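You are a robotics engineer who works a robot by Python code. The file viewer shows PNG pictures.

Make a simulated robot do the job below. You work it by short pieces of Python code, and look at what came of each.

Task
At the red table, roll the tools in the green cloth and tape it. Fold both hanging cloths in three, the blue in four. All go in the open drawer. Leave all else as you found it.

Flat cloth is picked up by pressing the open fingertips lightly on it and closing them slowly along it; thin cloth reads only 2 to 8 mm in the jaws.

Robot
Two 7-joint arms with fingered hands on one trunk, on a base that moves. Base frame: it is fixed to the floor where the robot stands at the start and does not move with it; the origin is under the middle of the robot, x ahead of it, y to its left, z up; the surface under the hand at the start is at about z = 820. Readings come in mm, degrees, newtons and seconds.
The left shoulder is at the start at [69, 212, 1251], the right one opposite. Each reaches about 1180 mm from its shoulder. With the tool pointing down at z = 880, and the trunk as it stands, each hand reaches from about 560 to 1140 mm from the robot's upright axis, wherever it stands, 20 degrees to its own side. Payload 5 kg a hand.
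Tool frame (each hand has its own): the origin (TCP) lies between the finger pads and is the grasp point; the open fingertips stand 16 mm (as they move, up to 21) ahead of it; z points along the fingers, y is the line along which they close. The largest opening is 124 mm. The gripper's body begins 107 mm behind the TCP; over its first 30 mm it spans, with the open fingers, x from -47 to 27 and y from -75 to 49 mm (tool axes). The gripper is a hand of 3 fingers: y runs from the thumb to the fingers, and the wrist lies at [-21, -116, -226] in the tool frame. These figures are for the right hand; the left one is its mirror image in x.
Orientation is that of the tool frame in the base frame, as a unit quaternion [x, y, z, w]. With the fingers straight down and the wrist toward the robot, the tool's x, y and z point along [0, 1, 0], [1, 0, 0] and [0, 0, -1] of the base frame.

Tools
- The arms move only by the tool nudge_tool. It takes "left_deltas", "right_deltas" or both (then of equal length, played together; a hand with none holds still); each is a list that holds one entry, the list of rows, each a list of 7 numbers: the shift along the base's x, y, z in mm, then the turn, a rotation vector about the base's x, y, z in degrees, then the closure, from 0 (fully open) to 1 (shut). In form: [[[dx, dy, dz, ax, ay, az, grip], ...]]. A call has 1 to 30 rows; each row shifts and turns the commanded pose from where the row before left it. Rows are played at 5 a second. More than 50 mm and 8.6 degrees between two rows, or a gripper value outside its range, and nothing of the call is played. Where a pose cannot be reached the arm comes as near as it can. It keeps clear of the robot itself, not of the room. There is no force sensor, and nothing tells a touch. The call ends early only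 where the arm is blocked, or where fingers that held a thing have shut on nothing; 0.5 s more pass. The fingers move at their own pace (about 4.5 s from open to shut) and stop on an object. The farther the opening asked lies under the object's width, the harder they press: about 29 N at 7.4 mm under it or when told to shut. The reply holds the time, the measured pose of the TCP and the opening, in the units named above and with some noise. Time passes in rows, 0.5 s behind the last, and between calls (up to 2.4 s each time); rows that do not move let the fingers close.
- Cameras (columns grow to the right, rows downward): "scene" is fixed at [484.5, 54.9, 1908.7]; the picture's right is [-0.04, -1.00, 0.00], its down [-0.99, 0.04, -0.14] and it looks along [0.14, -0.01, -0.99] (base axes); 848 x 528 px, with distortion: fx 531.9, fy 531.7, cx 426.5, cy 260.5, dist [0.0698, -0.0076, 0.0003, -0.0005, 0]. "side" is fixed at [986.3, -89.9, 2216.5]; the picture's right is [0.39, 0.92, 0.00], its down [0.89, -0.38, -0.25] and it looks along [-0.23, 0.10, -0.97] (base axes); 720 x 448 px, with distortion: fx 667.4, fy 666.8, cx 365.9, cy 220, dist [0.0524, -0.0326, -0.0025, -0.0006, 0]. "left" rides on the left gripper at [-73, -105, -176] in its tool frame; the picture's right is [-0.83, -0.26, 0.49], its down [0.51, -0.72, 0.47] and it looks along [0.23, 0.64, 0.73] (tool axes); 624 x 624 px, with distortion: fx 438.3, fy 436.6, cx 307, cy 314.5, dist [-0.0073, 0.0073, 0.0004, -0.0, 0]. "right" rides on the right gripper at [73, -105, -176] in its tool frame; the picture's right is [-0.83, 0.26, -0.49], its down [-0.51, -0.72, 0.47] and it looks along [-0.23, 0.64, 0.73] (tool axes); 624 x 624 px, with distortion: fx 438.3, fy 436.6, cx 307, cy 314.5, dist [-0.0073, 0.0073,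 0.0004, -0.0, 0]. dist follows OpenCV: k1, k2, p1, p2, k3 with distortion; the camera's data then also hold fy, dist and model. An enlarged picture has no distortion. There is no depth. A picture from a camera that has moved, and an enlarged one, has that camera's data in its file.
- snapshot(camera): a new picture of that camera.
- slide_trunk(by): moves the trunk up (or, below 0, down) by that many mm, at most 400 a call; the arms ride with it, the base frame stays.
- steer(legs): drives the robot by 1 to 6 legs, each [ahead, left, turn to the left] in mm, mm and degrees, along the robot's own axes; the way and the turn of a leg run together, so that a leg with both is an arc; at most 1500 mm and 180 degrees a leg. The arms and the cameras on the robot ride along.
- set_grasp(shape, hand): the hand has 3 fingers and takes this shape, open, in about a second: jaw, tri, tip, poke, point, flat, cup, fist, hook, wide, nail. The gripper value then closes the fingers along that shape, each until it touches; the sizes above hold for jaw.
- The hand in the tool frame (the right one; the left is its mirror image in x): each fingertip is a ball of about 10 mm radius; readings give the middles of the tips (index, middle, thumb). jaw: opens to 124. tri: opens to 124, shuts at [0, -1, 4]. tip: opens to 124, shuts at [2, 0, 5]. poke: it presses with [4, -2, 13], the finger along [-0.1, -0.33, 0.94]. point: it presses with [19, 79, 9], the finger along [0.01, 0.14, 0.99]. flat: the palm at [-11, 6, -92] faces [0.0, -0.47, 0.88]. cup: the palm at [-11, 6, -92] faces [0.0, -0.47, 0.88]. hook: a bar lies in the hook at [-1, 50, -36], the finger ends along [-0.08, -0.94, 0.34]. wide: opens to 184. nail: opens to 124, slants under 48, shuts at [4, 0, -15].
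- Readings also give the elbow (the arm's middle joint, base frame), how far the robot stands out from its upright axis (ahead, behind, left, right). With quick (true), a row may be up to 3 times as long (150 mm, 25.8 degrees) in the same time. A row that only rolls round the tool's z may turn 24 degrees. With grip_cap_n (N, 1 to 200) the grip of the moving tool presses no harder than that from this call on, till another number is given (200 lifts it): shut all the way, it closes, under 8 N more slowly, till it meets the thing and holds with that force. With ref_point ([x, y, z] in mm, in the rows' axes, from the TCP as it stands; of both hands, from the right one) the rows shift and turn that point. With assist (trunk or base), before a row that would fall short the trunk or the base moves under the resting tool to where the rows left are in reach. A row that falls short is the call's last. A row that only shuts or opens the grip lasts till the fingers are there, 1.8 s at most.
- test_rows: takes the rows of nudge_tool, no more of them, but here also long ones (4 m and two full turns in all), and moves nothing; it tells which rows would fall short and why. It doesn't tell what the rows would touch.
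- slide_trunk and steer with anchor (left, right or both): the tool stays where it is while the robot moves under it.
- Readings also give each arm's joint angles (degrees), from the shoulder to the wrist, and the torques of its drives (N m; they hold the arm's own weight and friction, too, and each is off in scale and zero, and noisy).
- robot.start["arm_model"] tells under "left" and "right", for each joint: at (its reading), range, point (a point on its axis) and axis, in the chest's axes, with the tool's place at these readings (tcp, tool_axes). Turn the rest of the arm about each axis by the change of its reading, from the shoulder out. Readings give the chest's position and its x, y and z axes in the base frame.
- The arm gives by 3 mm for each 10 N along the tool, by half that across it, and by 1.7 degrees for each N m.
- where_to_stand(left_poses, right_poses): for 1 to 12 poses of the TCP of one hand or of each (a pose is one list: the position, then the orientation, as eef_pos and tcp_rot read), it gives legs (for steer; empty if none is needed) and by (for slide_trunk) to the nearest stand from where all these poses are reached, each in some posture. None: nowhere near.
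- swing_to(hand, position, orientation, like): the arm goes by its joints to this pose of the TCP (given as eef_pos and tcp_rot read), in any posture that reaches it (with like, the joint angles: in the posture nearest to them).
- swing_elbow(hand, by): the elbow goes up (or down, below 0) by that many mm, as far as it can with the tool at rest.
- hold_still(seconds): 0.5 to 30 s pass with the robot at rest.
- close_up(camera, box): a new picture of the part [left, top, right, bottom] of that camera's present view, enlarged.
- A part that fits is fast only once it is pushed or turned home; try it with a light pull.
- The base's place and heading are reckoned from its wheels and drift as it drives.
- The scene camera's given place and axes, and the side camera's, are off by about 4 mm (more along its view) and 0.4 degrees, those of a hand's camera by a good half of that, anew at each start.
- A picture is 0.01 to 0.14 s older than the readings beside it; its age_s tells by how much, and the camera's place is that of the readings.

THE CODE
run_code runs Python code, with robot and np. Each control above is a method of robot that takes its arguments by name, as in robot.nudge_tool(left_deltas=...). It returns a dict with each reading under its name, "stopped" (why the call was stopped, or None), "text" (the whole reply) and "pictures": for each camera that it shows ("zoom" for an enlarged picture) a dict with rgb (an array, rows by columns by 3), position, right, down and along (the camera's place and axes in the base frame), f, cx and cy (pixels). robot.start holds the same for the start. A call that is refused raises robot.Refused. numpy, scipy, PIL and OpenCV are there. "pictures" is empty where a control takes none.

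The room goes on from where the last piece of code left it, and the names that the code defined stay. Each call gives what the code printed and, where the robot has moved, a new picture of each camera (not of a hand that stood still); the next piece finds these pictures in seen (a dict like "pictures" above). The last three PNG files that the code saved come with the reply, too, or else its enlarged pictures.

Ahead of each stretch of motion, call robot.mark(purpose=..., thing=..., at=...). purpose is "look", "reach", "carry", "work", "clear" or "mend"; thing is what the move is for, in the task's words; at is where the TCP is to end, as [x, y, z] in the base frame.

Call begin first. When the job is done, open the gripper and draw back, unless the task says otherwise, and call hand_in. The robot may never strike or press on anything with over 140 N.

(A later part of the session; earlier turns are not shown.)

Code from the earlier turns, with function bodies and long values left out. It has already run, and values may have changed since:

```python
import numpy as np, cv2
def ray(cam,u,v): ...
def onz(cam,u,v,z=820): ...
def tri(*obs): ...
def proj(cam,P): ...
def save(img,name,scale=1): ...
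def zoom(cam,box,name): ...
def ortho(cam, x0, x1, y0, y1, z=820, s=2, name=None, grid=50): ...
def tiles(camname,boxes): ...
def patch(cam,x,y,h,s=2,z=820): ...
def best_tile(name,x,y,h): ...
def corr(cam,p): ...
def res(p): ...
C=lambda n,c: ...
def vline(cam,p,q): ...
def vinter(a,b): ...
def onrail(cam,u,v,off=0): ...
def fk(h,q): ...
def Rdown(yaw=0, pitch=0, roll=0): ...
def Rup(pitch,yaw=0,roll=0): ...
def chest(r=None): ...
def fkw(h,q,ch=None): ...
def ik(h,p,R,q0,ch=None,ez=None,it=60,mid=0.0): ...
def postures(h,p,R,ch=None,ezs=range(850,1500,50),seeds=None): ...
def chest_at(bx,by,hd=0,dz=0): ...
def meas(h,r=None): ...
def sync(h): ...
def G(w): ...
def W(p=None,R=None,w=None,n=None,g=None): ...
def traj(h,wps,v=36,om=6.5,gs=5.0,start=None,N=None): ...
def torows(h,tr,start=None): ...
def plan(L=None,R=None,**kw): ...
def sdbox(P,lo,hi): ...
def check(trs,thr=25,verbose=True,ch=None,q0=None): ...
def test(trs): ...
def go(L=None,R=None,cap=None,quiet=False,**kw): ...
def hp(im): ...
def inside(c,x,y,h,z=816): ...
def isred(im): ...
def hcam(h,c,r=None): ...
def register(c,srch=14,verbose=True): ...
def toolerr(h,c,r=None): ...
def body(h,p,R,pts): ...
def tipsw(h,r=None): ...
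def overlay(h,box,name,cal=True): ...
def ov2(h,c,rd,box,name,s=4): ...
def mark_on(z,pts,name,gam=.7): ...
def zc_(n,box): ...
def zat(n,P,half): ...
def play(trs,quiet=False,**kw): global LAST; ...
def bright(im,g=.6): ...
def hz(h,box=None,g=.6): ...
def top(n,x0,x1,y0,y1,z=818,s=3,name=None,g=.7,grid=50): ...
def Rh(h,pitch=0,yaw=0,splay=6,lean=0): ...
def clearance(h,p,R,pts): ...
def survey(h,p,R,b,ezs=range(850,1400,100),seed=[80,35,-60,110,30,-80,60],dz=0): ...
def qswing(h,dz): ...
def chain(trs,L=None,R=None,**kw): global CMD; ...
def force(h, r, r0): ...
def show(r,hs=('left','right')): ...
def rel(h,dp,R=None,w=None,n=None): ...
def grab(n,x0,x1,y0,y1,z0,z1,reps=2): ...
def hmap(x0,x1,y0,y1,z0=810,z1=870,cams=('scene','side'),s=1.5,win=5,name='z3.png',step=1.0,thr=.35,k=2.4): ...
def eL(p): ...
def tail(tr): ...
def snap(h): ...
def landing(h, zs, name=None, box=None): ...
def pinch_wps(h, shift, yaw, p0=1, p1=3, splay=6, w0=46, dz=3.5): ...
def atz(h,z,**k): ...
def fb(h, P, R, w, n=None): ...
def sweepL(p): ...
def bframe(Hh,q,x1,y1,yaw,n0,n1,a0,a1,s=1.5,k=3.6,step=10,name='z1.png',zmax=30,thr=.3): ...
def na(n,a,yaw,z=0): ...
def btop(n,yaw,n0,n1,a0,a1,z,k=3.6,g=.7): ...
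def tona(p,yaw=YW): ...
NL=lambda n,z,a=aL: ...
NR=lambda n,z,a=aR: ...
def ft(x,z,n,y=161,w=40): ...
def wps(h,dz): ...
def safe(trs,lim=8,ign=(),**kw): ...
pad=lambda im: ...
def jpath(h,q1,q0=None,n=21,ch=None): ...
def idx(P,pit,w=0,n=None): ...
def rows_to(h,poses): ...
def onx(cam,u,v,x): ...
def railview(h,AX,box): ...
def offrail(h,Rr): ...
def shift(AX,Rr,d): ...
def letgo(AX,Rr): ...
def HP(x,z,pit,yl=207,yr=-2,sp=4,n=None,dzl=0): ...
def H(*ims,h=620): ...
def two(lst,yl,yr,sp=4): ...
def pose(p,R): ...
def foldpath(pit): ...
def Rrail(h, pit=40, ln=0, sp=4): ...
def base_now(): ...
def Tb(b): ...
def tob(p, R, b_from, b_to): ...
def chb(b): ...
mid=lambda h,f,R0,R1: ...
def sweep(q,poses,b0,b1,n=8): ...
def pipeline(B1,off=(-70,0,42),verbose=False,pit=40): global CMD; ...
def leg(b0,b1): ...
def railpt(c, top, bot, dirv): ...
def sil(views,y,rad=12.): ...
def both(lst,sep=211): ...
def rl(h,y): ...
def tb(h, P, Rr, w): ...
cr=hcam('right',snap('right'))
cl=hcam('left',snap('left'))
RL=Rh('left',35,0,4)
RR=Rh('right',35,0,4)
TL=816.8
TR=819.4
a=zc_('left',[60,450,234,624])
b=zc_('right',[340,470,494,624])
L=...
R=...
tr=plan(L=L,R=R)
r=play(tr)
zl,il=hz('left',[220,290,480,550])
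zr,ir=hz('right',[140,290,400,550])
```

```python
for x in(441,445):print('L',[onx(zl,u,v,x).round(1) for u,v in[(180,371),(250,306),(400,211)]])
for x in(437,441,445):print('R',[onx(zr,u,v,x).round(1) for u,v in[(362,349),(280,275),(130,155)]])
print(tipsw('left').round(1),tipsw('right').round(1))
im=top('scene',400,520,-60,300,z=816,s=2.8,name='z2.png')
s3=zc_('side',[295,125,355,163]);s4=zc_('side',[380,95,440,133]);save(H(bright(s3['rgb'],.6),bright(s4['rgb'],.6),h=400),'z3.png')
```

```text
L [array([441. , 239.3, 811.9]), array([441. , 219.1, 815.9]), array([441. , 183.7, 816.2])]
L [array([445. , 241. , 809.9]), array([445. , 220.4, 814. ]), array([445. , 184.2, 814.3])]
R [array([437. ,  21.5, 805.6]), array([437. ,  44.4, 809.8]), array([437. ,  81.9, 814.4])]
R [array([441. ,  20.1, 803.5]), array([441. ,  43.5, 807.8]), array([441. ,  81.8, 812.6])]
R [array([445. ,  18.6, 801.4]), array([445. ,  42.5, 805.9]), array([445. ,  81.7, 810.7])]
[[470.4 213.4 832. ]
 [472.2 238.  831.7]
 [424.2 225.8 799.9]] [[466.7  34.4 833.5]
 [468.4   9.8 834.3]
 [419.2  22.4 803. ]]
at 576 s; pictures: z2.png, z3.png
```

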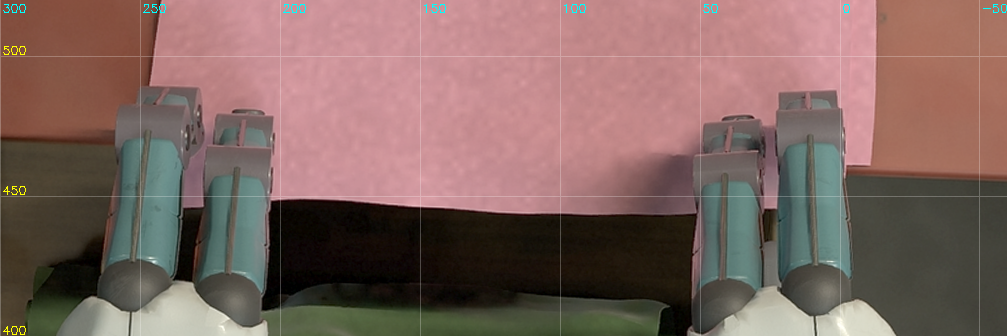

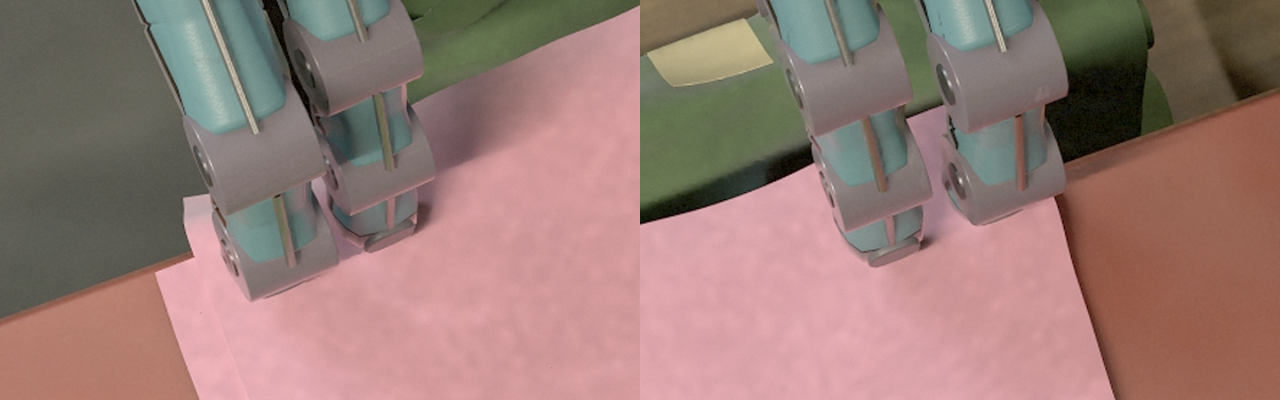

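```python
L=[W(tb('left',[424,226,796],RL,45),RL,45,n=3),W(n=2),W(tb('left',[448,226,796],RL,45),n=3),W(tb('left',[448,226,815],RL,42),RL,42,n=2.5),W(tb('left',[450,226,831],RL,36),RL,36,n=2.5)]
R=[W(tb('right',[414,21,794],RR,50),RR,50,n=3),W(tb('right',[418,21,786.5],RR,63),RR,63,n=3),W(n=1),W(tb('right',[444.5,21,786.5],RR,63),n=3),W(tb('right',[444.5,21,815],RR,50),RR,50,n=3.5),W(tb('right',[446,21,833],RR,38),RR,38,n=3)]
tr1=plan(L=L[:3],R=R[:4]);safe(tr1,lim=20,thr=50);r=play(tr1)
zl,il=hz('left',[220,290,480,550]);zr,ir=hz('right',[140,290,400,550]);save(np.hstack([il,ir]),'z1.png')
```

```text
left N 10 near: {} unreach [] elbow [ 301.  658. 1110.] q [  99.   29. -117.  121.  -13.  -92.  110.]
right N 10 near: {'table': (48, 'thumb', 9)} unreach [] elbow [ -45. -332.  942.] q [ 32.  51. -39. 126. -22. -51.  69.]
arm-arm (29, 'cam', 'cam', 9)
left t 578.6 p [473.  224.2 818.4] err [-0.6  0.6  0.1] rerr [-0.2  0.   0. ] w 43.7 elbow [ 300.  659. 1109.]
    q [98, 30, -117, 121, -13, -92, 110] tips [[-8.5, 32.5, 5.7], [15.9, 31.2, 5.2], [0.0, -33.7, 4.1]] tq [43.42, 1.28, 11.3, 7.04, -1.32, -0.29, -0.24]
right t 578.6 p [477.2  24.1 813.6] err [-0.2  0.1 -0.3] rerr [ 0.1 -0.1  0. ] w 60.1 elbow [ -47. -330.  940.]
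    q [32, 51, -38, 126, -22, -51, 69] tips [[8.9, 41.0, 5.3], [-15.4, 41.2, 5.0], [0.8, -42.0, 3.0]] tq [15.5, 22.49, 10.88, 16.12, -1.5, 0.77, 0.32]
at 579 s; pictures: scene, right, left, side, z1.png
```

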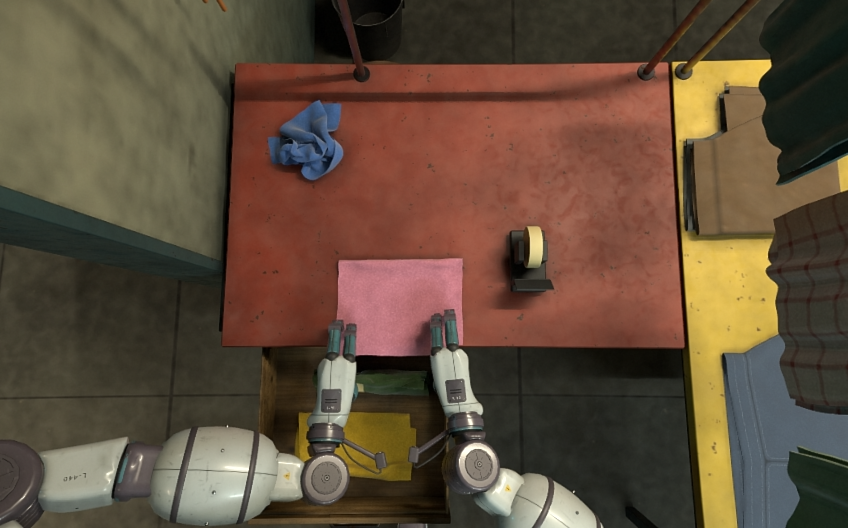

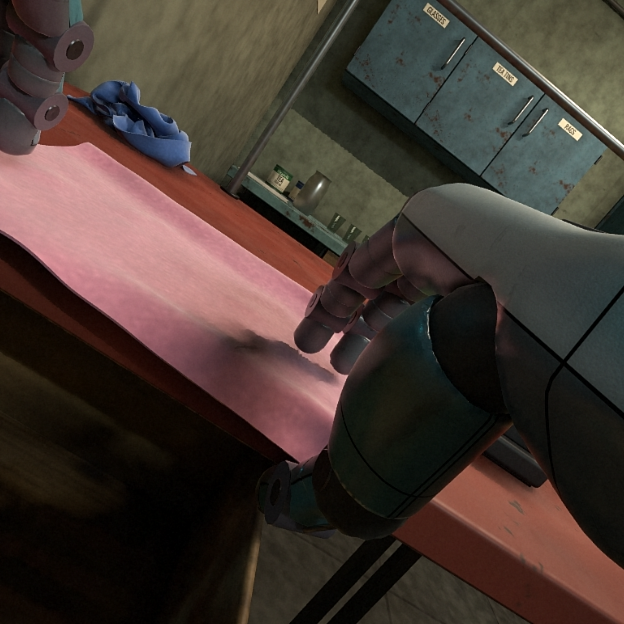

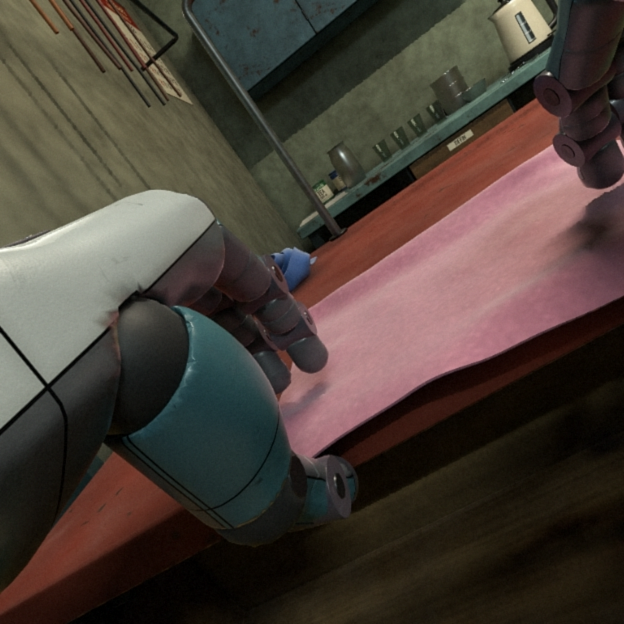

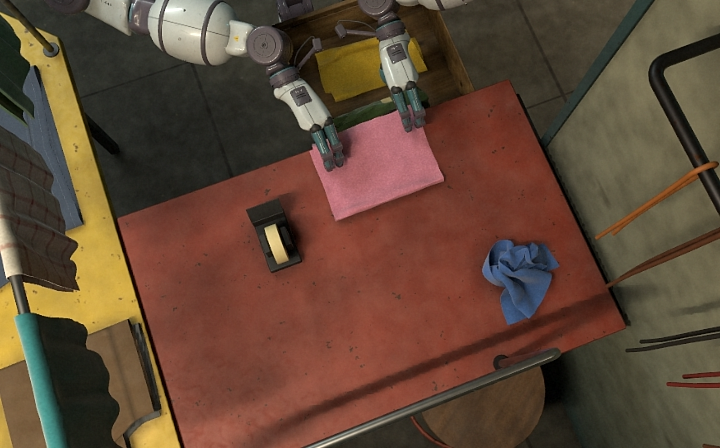

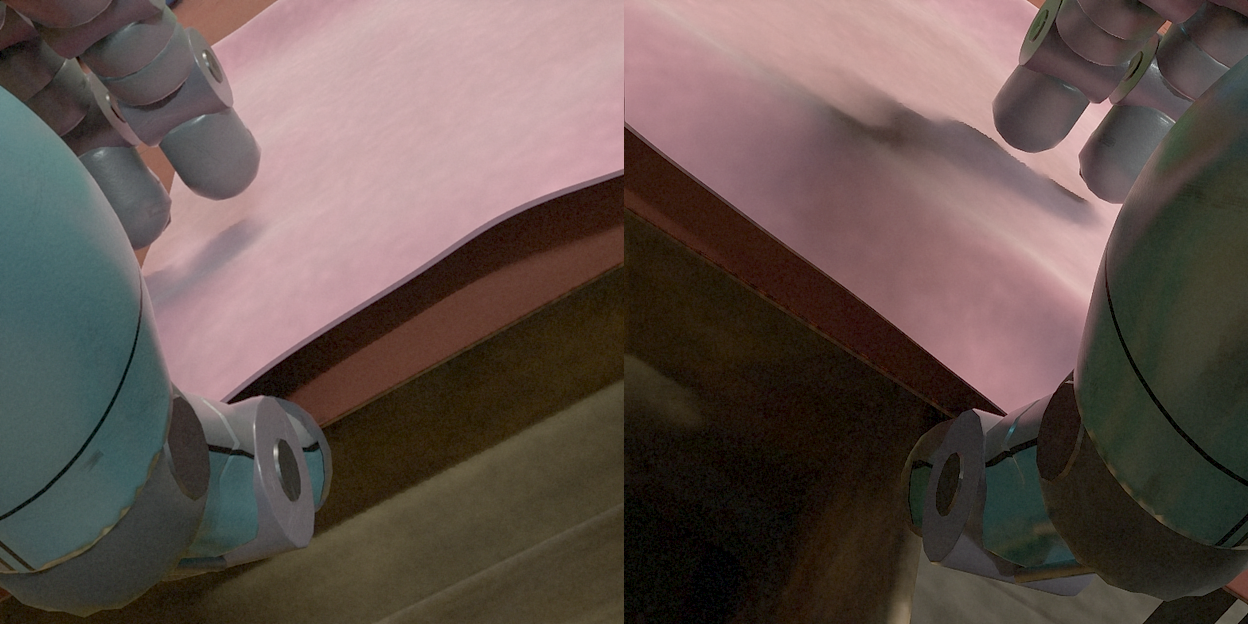

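```python
L=[W(tb('left',[449,226,815],RL,42),RL,42,n=3.5),W(tb('left',[450,226,831],RL,36),RL,36,n=3)]
R=[W(tb('right',[444.5,21,815],RR,50),RR,50,n=3.5),W(tb('right',[446,21,833],RR,38),RR,38,n=3)]
tr=plan(L=L,R=R);safe(tr,lim=20,thr=50);r=play(tr)
zl,il=hz('left',[220,290,480,550]);zr,ir=hz('right',[140,290,400,550]);save(np.hstack([il,ir]),'z1.png')
```

```text
left N 7 near: {} unreach [] elbow [ 303.  664. 1126.] q [ 101.   30. -115.  124.  -11.  -93.  108.]
right N 7 near: {} unreach [] elbow [ -41. -343.  957.] q [ 33.  53. -37. 130. -18. -55.  67.]
arm-arm (29, 'cam', 'cam', 1)
left t 580.5 p [471.7 223.9 851. ] err [-0.2 -0.1  0.3] rerr [-0.2  0.   0. ] w 34.3 elbow [ 303.  665. 1125.]
    q [101, 30, -115, 124, -11, -93, 108] tips [[-9.1, 27.2, 4.7], [16.0, 27.2, 5.1], [0.4, -29.2, 4.1]] tq [42.97, 0.42, 11.67, 6.12, -1.31, -0.28, -0.21]
right t 580.5 p [468.7  23.4 853. ] err [ 0.   0.3 -0.3] rerr [-0.1 -0.3 -0. ] w 38.5 elbow [ -40. -344.  957.]
    q [34, 54, -38, 130, -18, -55, 68] tips [[8.4, 29.1, 5.4], [-16.2, 31.1, 5.1], [0.7, -27.9, 2.9]] tq [14.67, 21.78, 11.38, 14.69, -1.38, 0.82, 0.26]
at 580 s; pictures: scene, right, left, side, z1.png
```

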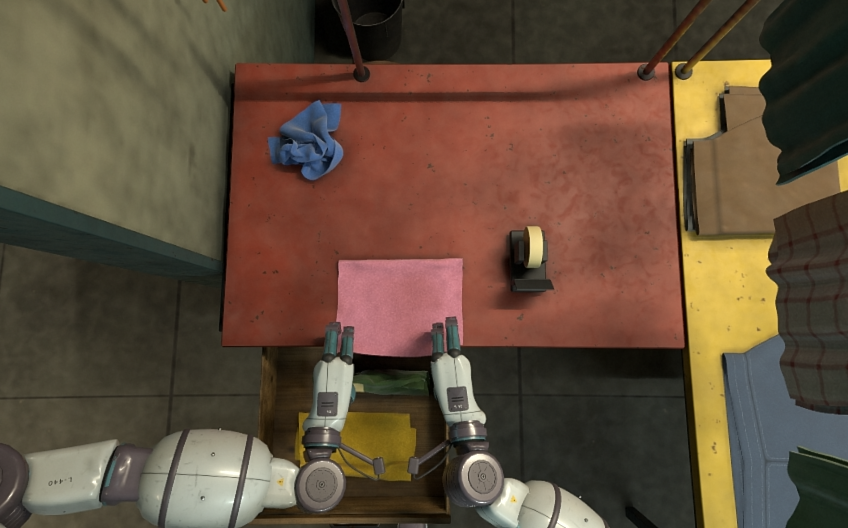

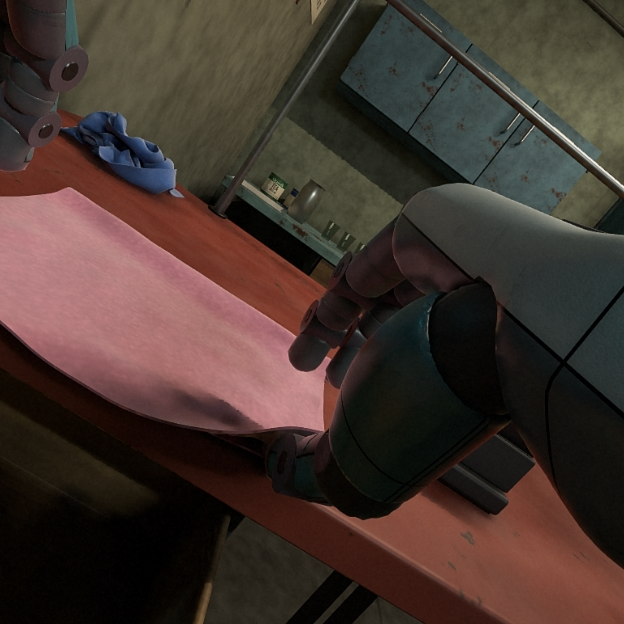

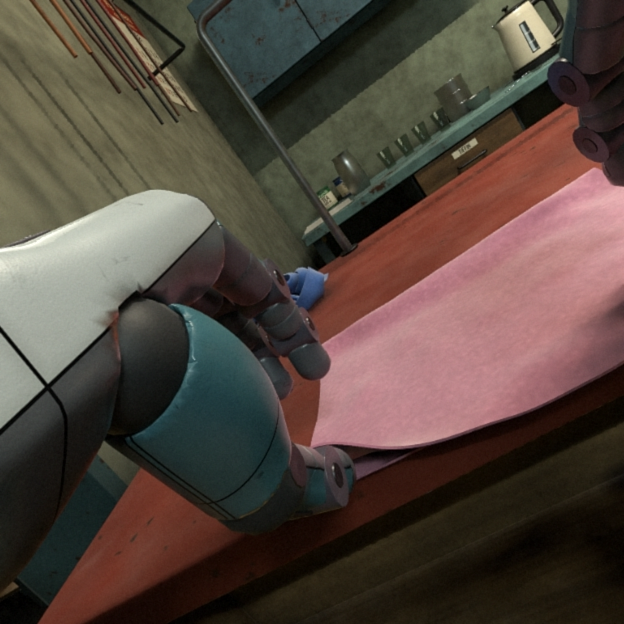

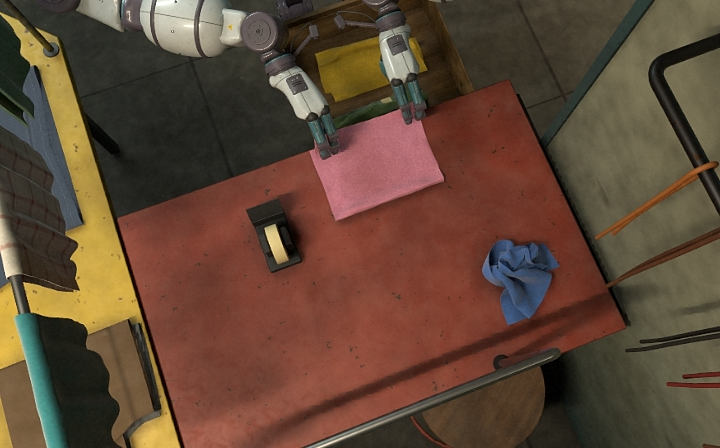

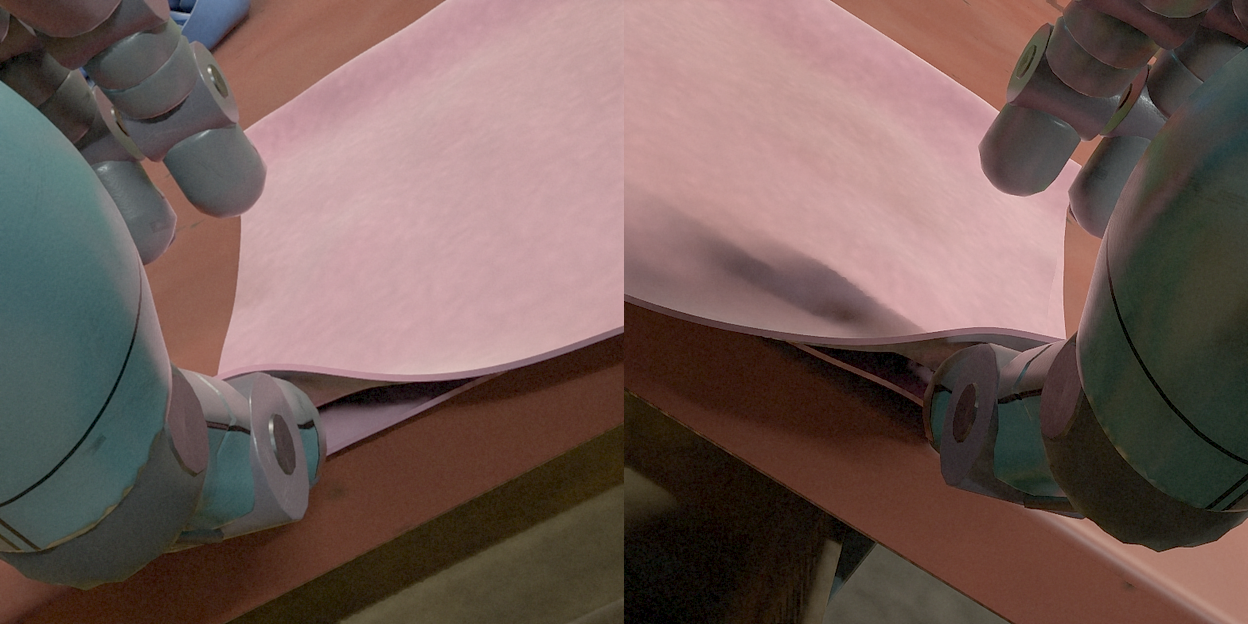

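```python
L=[W(tb('left',[463,226,830],RL,30),RL,30,n=3.5),W(tb('left',[466,226,830],RL,14),RL,14,n=4)]
R=[W(tb('right',[458,21,832.5],RR,30),RR,30,n=3.5),W(tb('right',[461,21,832.5],RR,14),RR,14,n=4)]
tr=plan(L=L,R=R);safe(tr,lim=20,thr=50);r=play(tr,grip_cap_n=12)
zl,il=hz('left',[240,320,420,500]);zr,ir=hz('right',[200,320,380,500]);save(np.hstack([il,ir]),'z1.png')
```

```text
left N 8 near: {} unreach [] elbow [ 302.  665. 1123.] q [ 100.   30. -115.  123.  -11.  -92.  108.]
right N 8 near: {} unreach [] elbow [ -39. -342.  955.] q [ 34.  53. -38. 129. -18. -54.  68.]
arm-arm (30, 'cam', 'cam', 0)
left t 582.8 p [478.8 225.  844. ] err [-0.1  0.3  0.6] rerr [-0.2  0.   0. ] w 15.9 elbow [ 302.  664. 1125.]
    q [100, 30, -115, 123, -11, -92, 108] tips [[-8.8, 14.3, 3.6], [15.7, 17.0, 4.5], [0.2, -14.9, 2.3]] tq [43.65, 1.5, 11.8, 6.5, -1.26, -0.33, -0.28]
right t 582.8 p [474.2  22.6 845.6] err [ 0.3  0.3 -0.3] rerr [-0.  -0.2 -0. ] w 17.9 elbow [ -40. -340.  954.]
    q [34, 53, -38, 129, -19, -54, 68] tips [[8.4, 15.4, 4.3], [-15.2, 18.3, 4.1], [-0.4, -17.2, 2.7]] tq [15.86, 23.14, 10.6, 15.68, -1.25, 0.69, 0.28]
at 583 s; pictures: scene, right, left, side, z1.png
```

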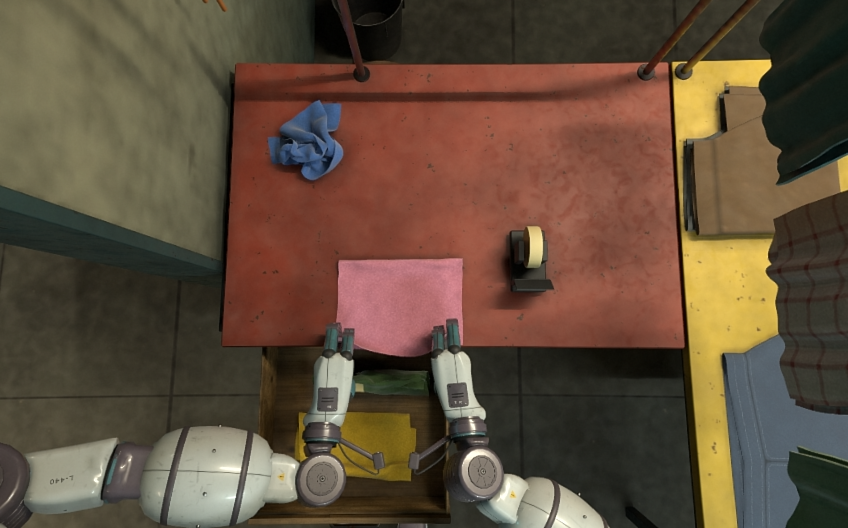

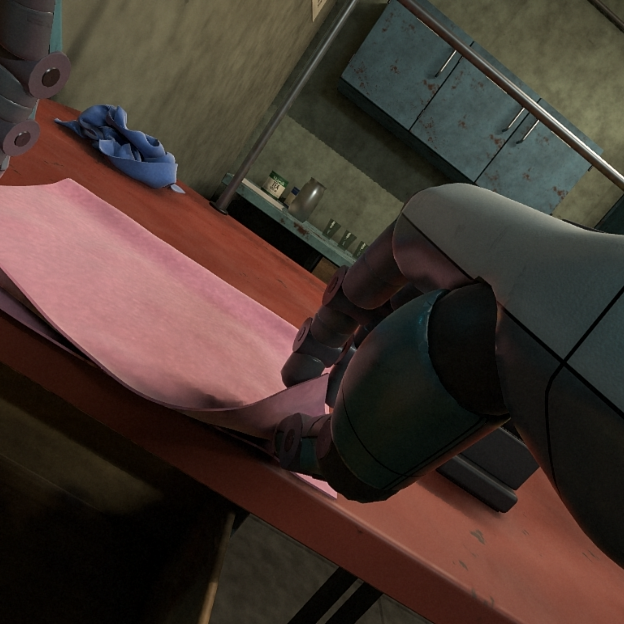

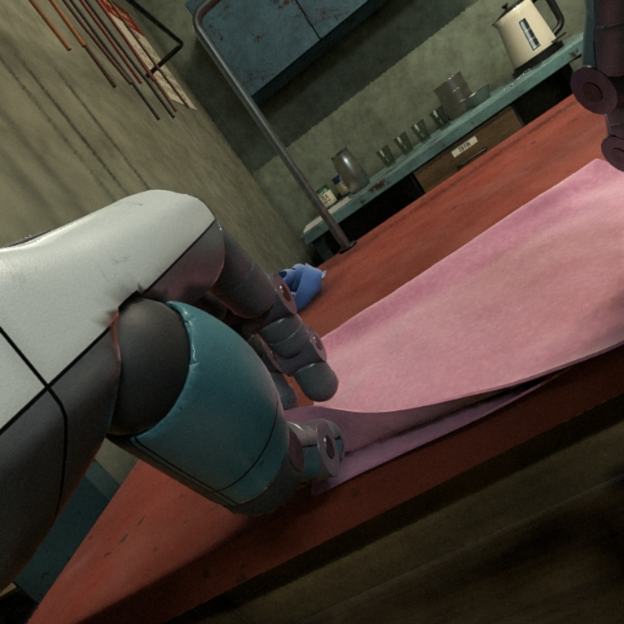

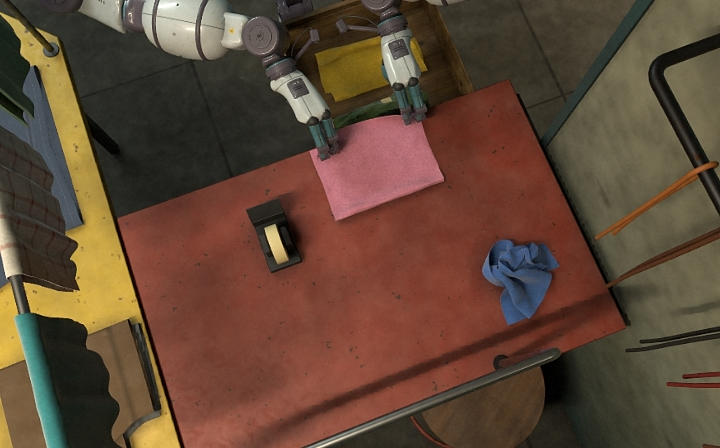

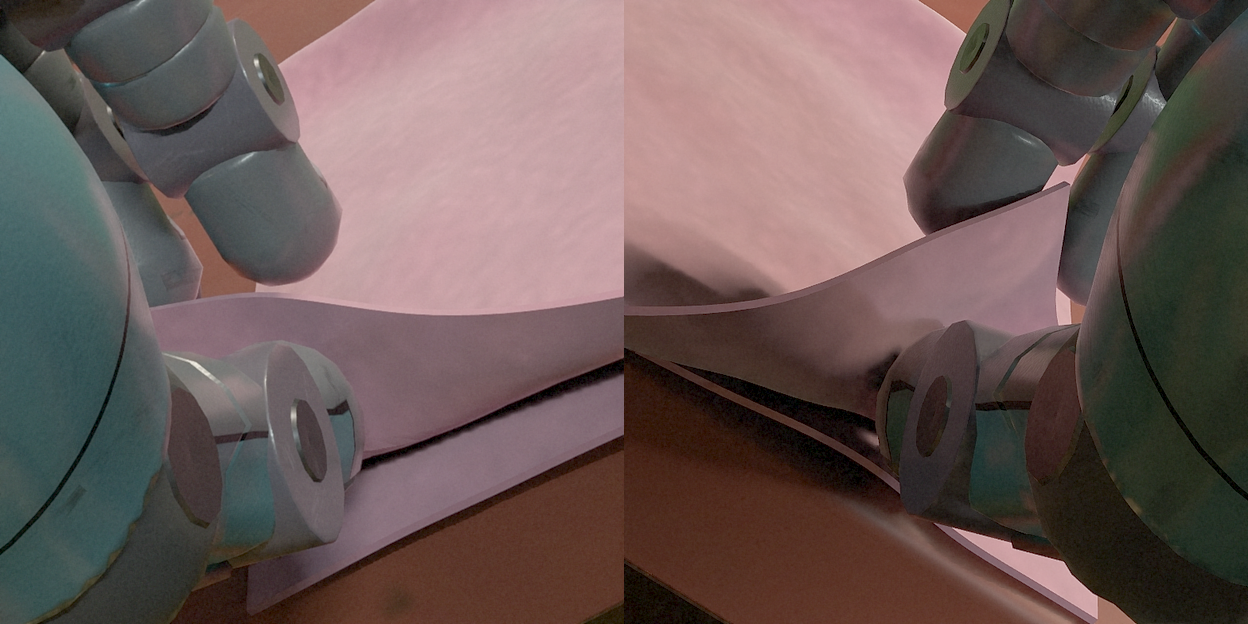

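```python
tr=plan(L=[rel('left',[-1,0,-3],None,0,n=4),W(n=2)],R=[rel('right',[-2,0,-2],None,0,n=4),W(n=2)]);r=play(tr)
robot.mark(purpose='work',thing='pink cloth, fold its top third',at=[600,23,838])
tr=plan(L=[W([486,225,872],Rh('left',31,0,4),n=3),W([505,225,905],Rh('left',25,0,4),n=2.5)],R=[W([483,22,874],Rh('right',31,0,4),n=3),W([503,21,907],Rh('right',25,0,4),n=2.5)]);safe(tr,lim=20,thr=50);r=play(tr)
zl,il=hz('left',[240,320,420,500]);zr,ir=hz('right',[200,320,380,500]);save(np.hstack([il,ir]),'z1.png')
```

```text
left t 585.8 p [477.7 225.  840.9] err [-0.2  0.3  0.5] rerr [-0.2  0.   0. ] w 3.1 elbow [ 302.  664. 1122.]
    q [100, 30, -116, 122, -11, -92, 108] tips [[-8.0, 10.1, 4.7], [15.1, 8.1, 2.9], [0.2, -8.0, 1.8]] tq [43.2, 0.99, 11.8, 6.64, -1.22, -0.29, -0.24]
right t 585.8 p [471.6  22.7 843.5] err [-0.3  0.4 -0.4] rerr [-0.  -0.2 -0. ] w 4.4 elbow [ -43. -340.  953.]
    q [33, 53, -38, 129, -19, -54, 68] tips [[7.4, 10.4, 3.7], [-15.4, 8.1, 2.7], [0.0, -8.2, 1.9]] tq [15.85, 22.97, 10.97, 14.51, -1.28, 0.85, 0.22]
left N 6 near: {} unreach [] elbow [ 308.  681. 1181.] q [ 108.   33. -108.  124.    9.  -85.  102.]
right N 6 near: {'postY2': (39, 'fore', 3)} unreach [] elbow [  29. -348.  989.] q [ 48.  54. -39. 130.   7. -65.  57.]
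arm-arm (32, 'cam', 'cam', 1)
left t 587.5 p [504.4 225.2 904.8] err [-0.6  0.2 -0.2] rerr [0.2 0.1 0.2] w 0.8 elbow [ 308.  680. 1181.]
    q [108, 33, -108, 124, 9, -85, 102] tips [[-8.0, 10.1, 4.7], [15.3, 7.6, 3.5], [-0.5, -7.2, 1.8]] tq [46.86, 0.28, 12.9, 4.19, -1.25, -0.19, -0.26]
right t 587.5 p [502.9  21.2 906.5] err [-0.1  0.2 -0.5] rerr [ 0.   0.1 -0.2] w 4.4 elbow [  30. -347.  989.]
    q [48, 54, -39, 130, 6, -65, 57] tips [[7.4, 10.4, 3.7], [-15.4, 8.1, 2.7], [0.0, -8.2, 1.9]] tq [19.93, 21.81, 12.13, 11.75, -1.54, 1.28, 0.18]
at 587 s; pictures: scene, right, left, side, z1.png
```

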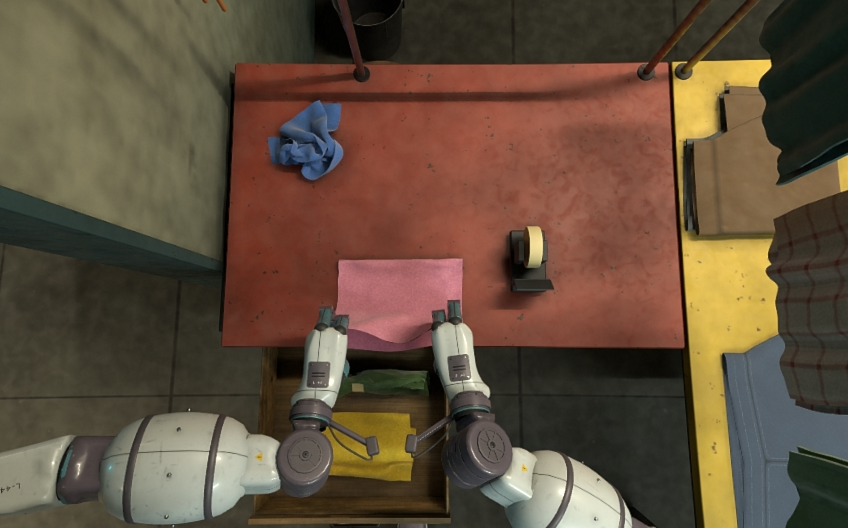

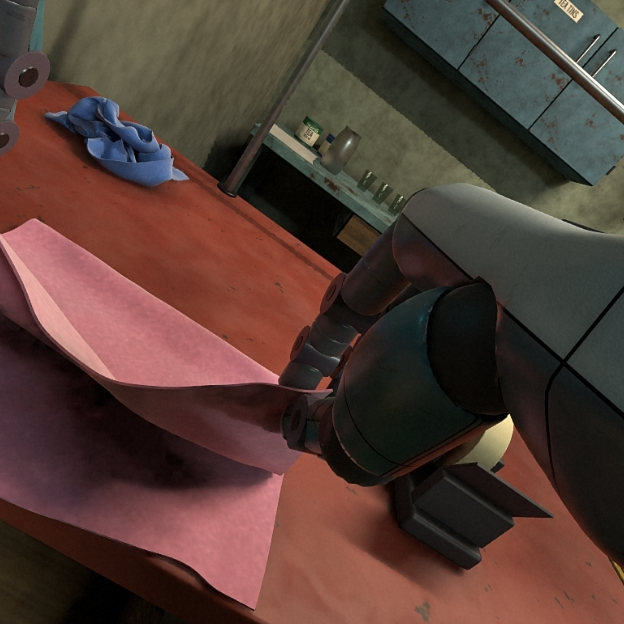

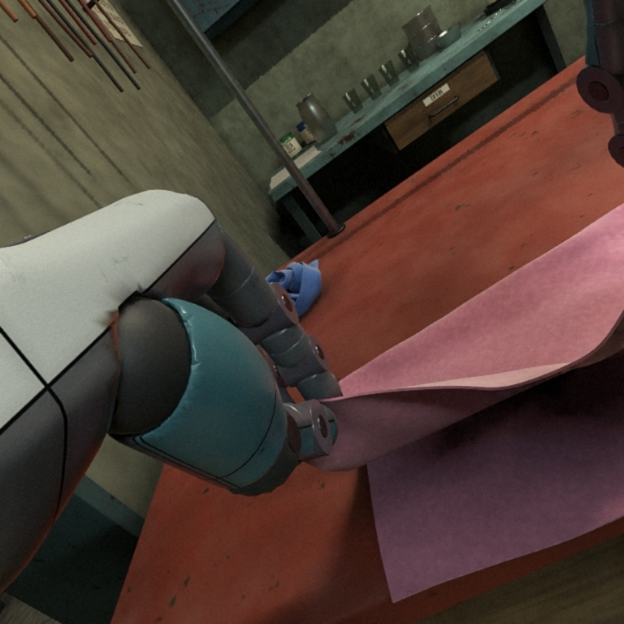

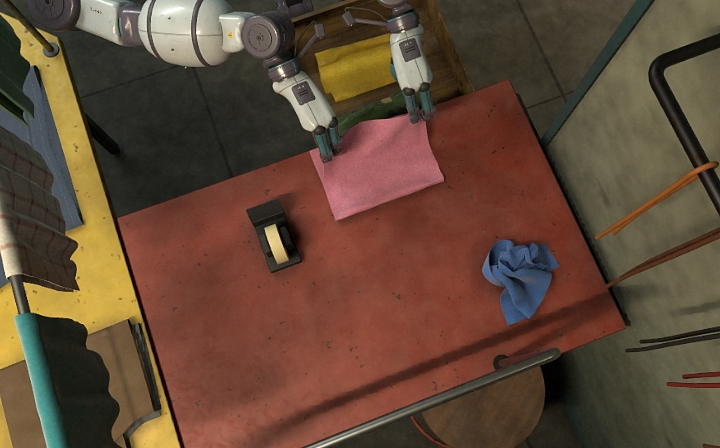

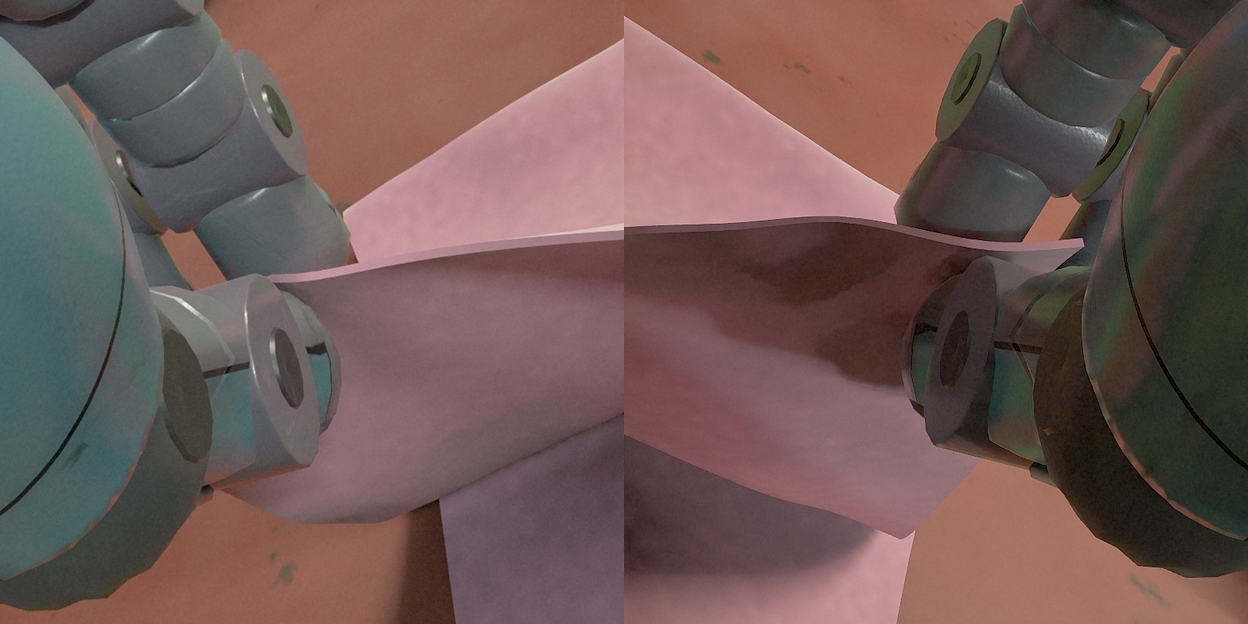

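```python
def tw(lst):
    L=[];R=[]
    for e in lst:
        x,yl,yr,z,pit=e[:5];n=e[5] if len(e)>5 else None
        L.append(W([x,yl,z],Rh('left',pit,0,4),n=n));R.append(W([x,yr,z+2],Rh('right',pit,0,4),n=n))
    return dict(L=L,R=R)
tr=plan(**tw([(565,221,14,962,18,3.5),(645,218,10,988,12,3.5),(700,216,8,962,8,2.5),(738,216,8,938,6,3)]));safe(tr,lim=20,thr=50);r=play(tr)
im=top('scene',420,800,-60,300,z=816,s=2.2,name='z2.png')
save(H(bright(snap('left')['rgb'],.65),bright(snap('right')['rgb'],.65)),'z1.png')
```

```text
left N 13 near: {} unreach [] elbow [ 348.  600. 1231.] q [ 114.   22. -100.   81.   49.  -59.   70.]
right N 13 near: {'postY2': (44, 'fore', 0)} unreach [] elbow [ 230. -232. 1034.] q [ 79.  36. -44.  87.  37. -70.  30.]
arm-arm (34, 'cam', 'cam', 0)
left t 590.7 p [737.4 216.  938. ] err [-0.6  0.   0. ] rerr [ 0.1 -0.   0. ] w 0.8 elbow [ 348.  600. 1229.]
    q [114, 22, -99, 81, 48, -60, 70] tips [[-8.0, 10.1, 4.7], [15.3, 7.6, 3.5], [0.7, -5.5, 1.6]] tq [61.83, 0.19, 14.54, -0.53, -0.65, 0.47, -0.27]
right t 590.7 p [737.3   8.4 939.4] err [-0.7  0.4 -0.6] rerr [ 0.  -0.2  0.2] w 4.2 elbow [ 229. -232. 1033.]
    q [79, 36, -44, 87, 37, -70, 30] tips [[7.4, 10.4, 3.7], [-15.4, 8.1, 2.7], [0.0, -8.2, 1.9]] tq [36.13, 10.31, 13.24, 11.24, -0.53, 1.61, 0.28]
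at 591 s; pictures: scene, right, left, side, z2.png, z1.png
```

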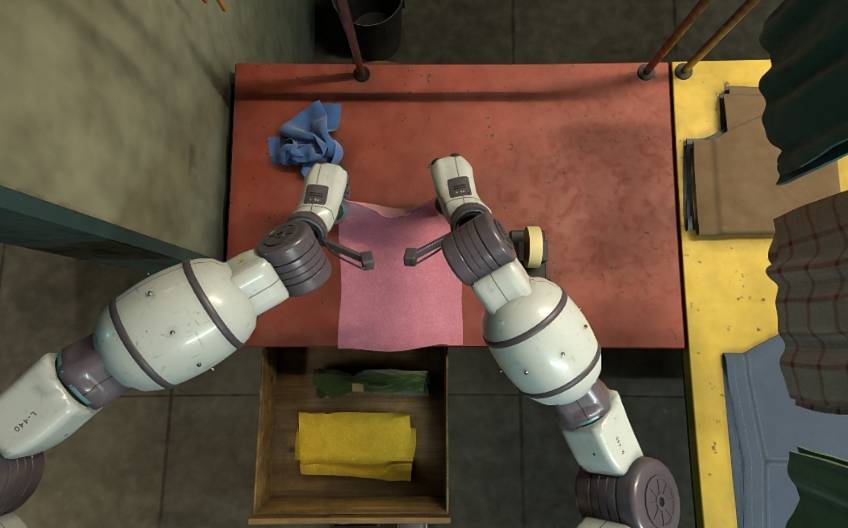

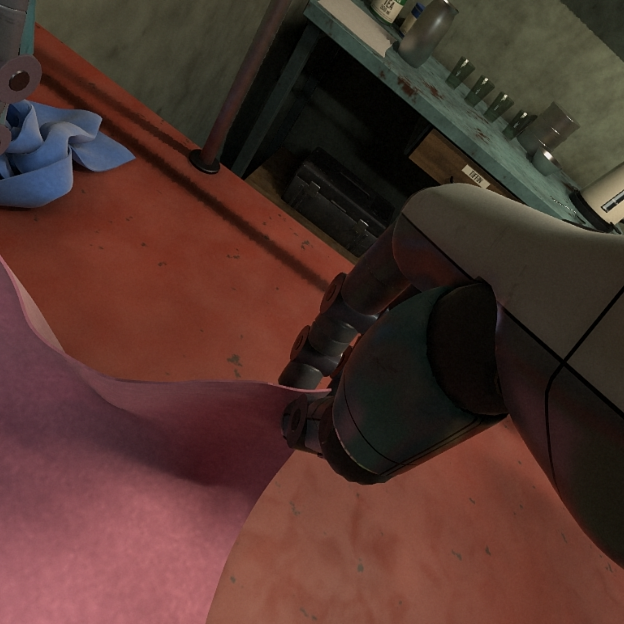

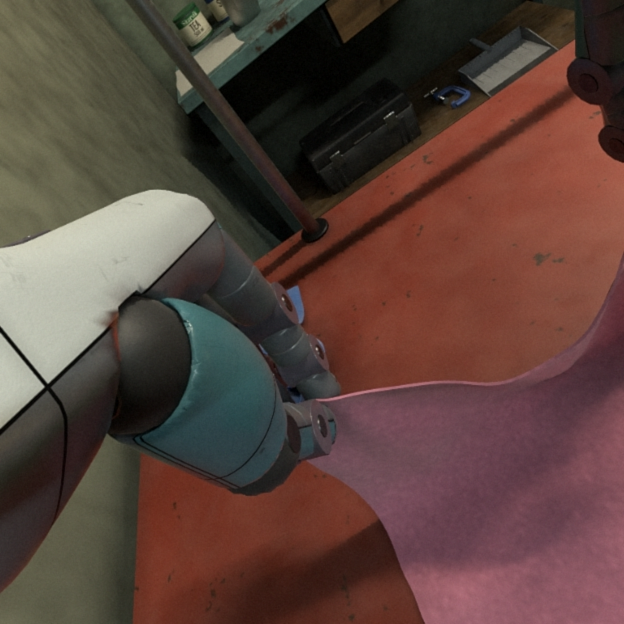

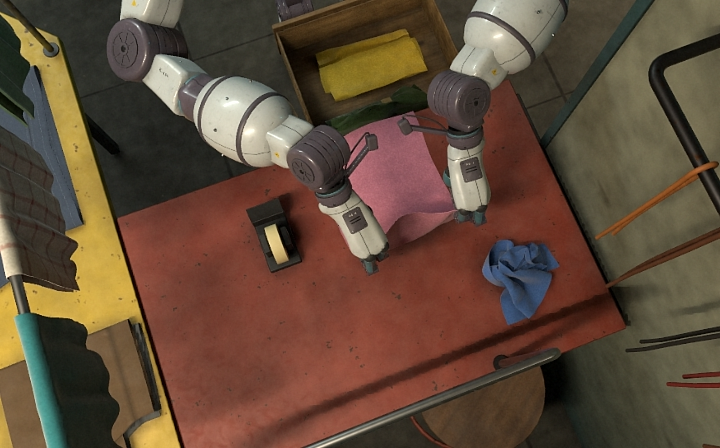

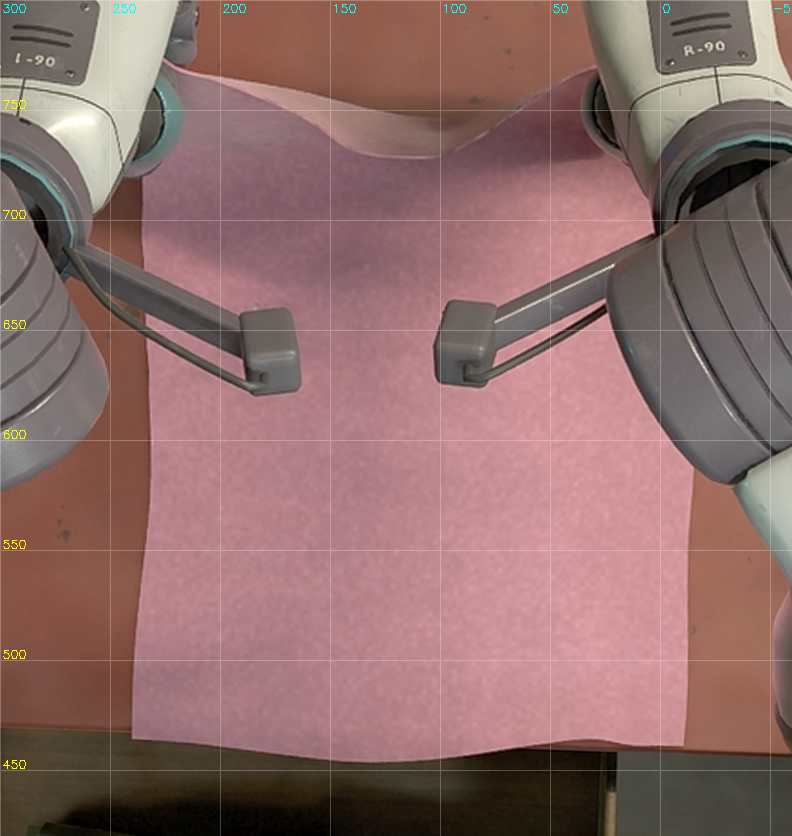

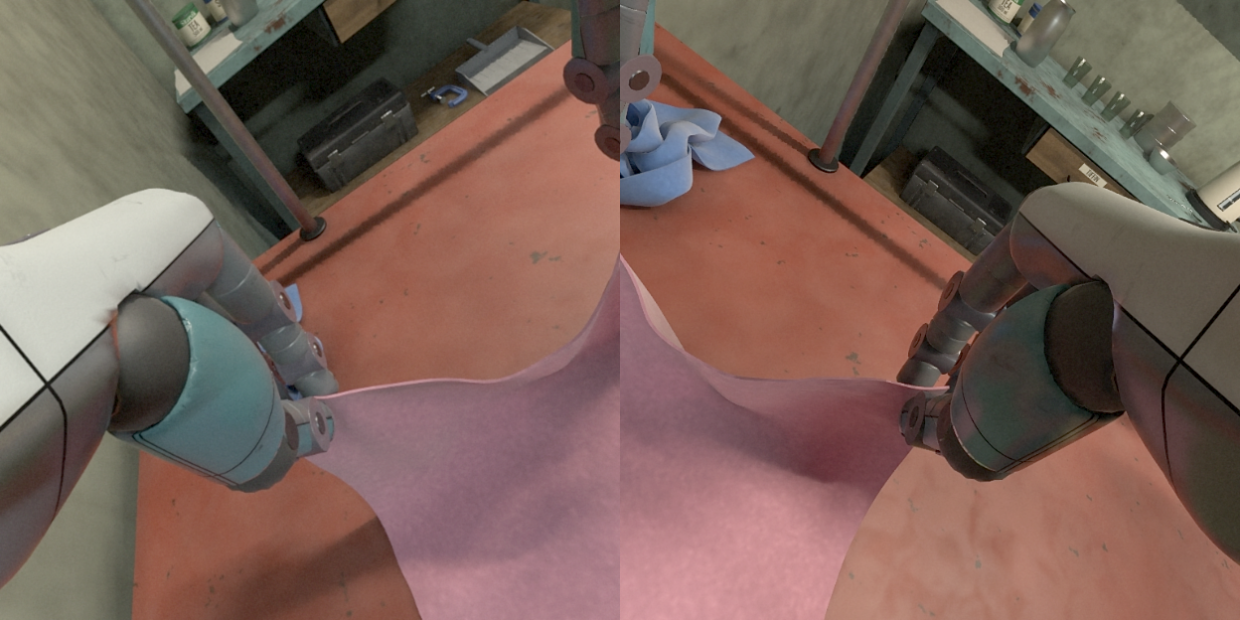

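```python
tr=plan(**tw([(700,222,3,932,9,3),(650,224,2,904,13,2.5),(612,224,2,864,17,2.5),(594,224,2,838,18,3)]));safe(tr,lim=20,thr=50);r=play(tr)
im=top('scene',420,800,-60,300,z=818,s=2.2,name='z2.png')
save(H(bright(snap('left')['rgb'],.65),bright(snap('right')['rgb'],.65)),'z1.png')
```

```text
left N 11 near: {} unreach [] elbow [ 313.  661. 1157.] q [ 104.   30. -105.  107.   15.  -70.   96.]
right N 11 near: {} unreach [] elbow [  79. -311.  970.] q [ 55.  48. -41. 112.  16. -59.  48.]
arm-arm (40, 'cam', 'cam', 0)
left t 593.7 p [593.8 223.7 837.6] err [-0.2 -0.3 -0.4] rerr [0.1 0.  0.1] w 0.8 elbow [ 313.  661. 1155.]
    q [104, 30, -105, 107, 15, -70, 96] tips [[-8.0, 10.1, 4.7], [15.3, 7.6, 3.5], [0.7, -5.5, 1.6]] tq [51.53, 0.97, 13.94, 3.07, -1.08, 0.11, -0.24]
right t 593.7 p [593.7   1.7 839.5] err [-0.3 -0.3 -0.5] rerr [-0.1  0.   0.1] w 4.2 elbow [  79. -311.  970.]
    q [55, 48, -41, 112, 16, -59, 48] tips [[7.4, 10.4, 3.7], [-15.4, 8.1, 2.7], [0.0, -8.2, 1.9]] tq [25.12, 19.02, 13.98, 12.59, -0.81, 1.41, 0.28]
at 594 s; pictures: scene, right, left, side, z2.png, z1.png
```

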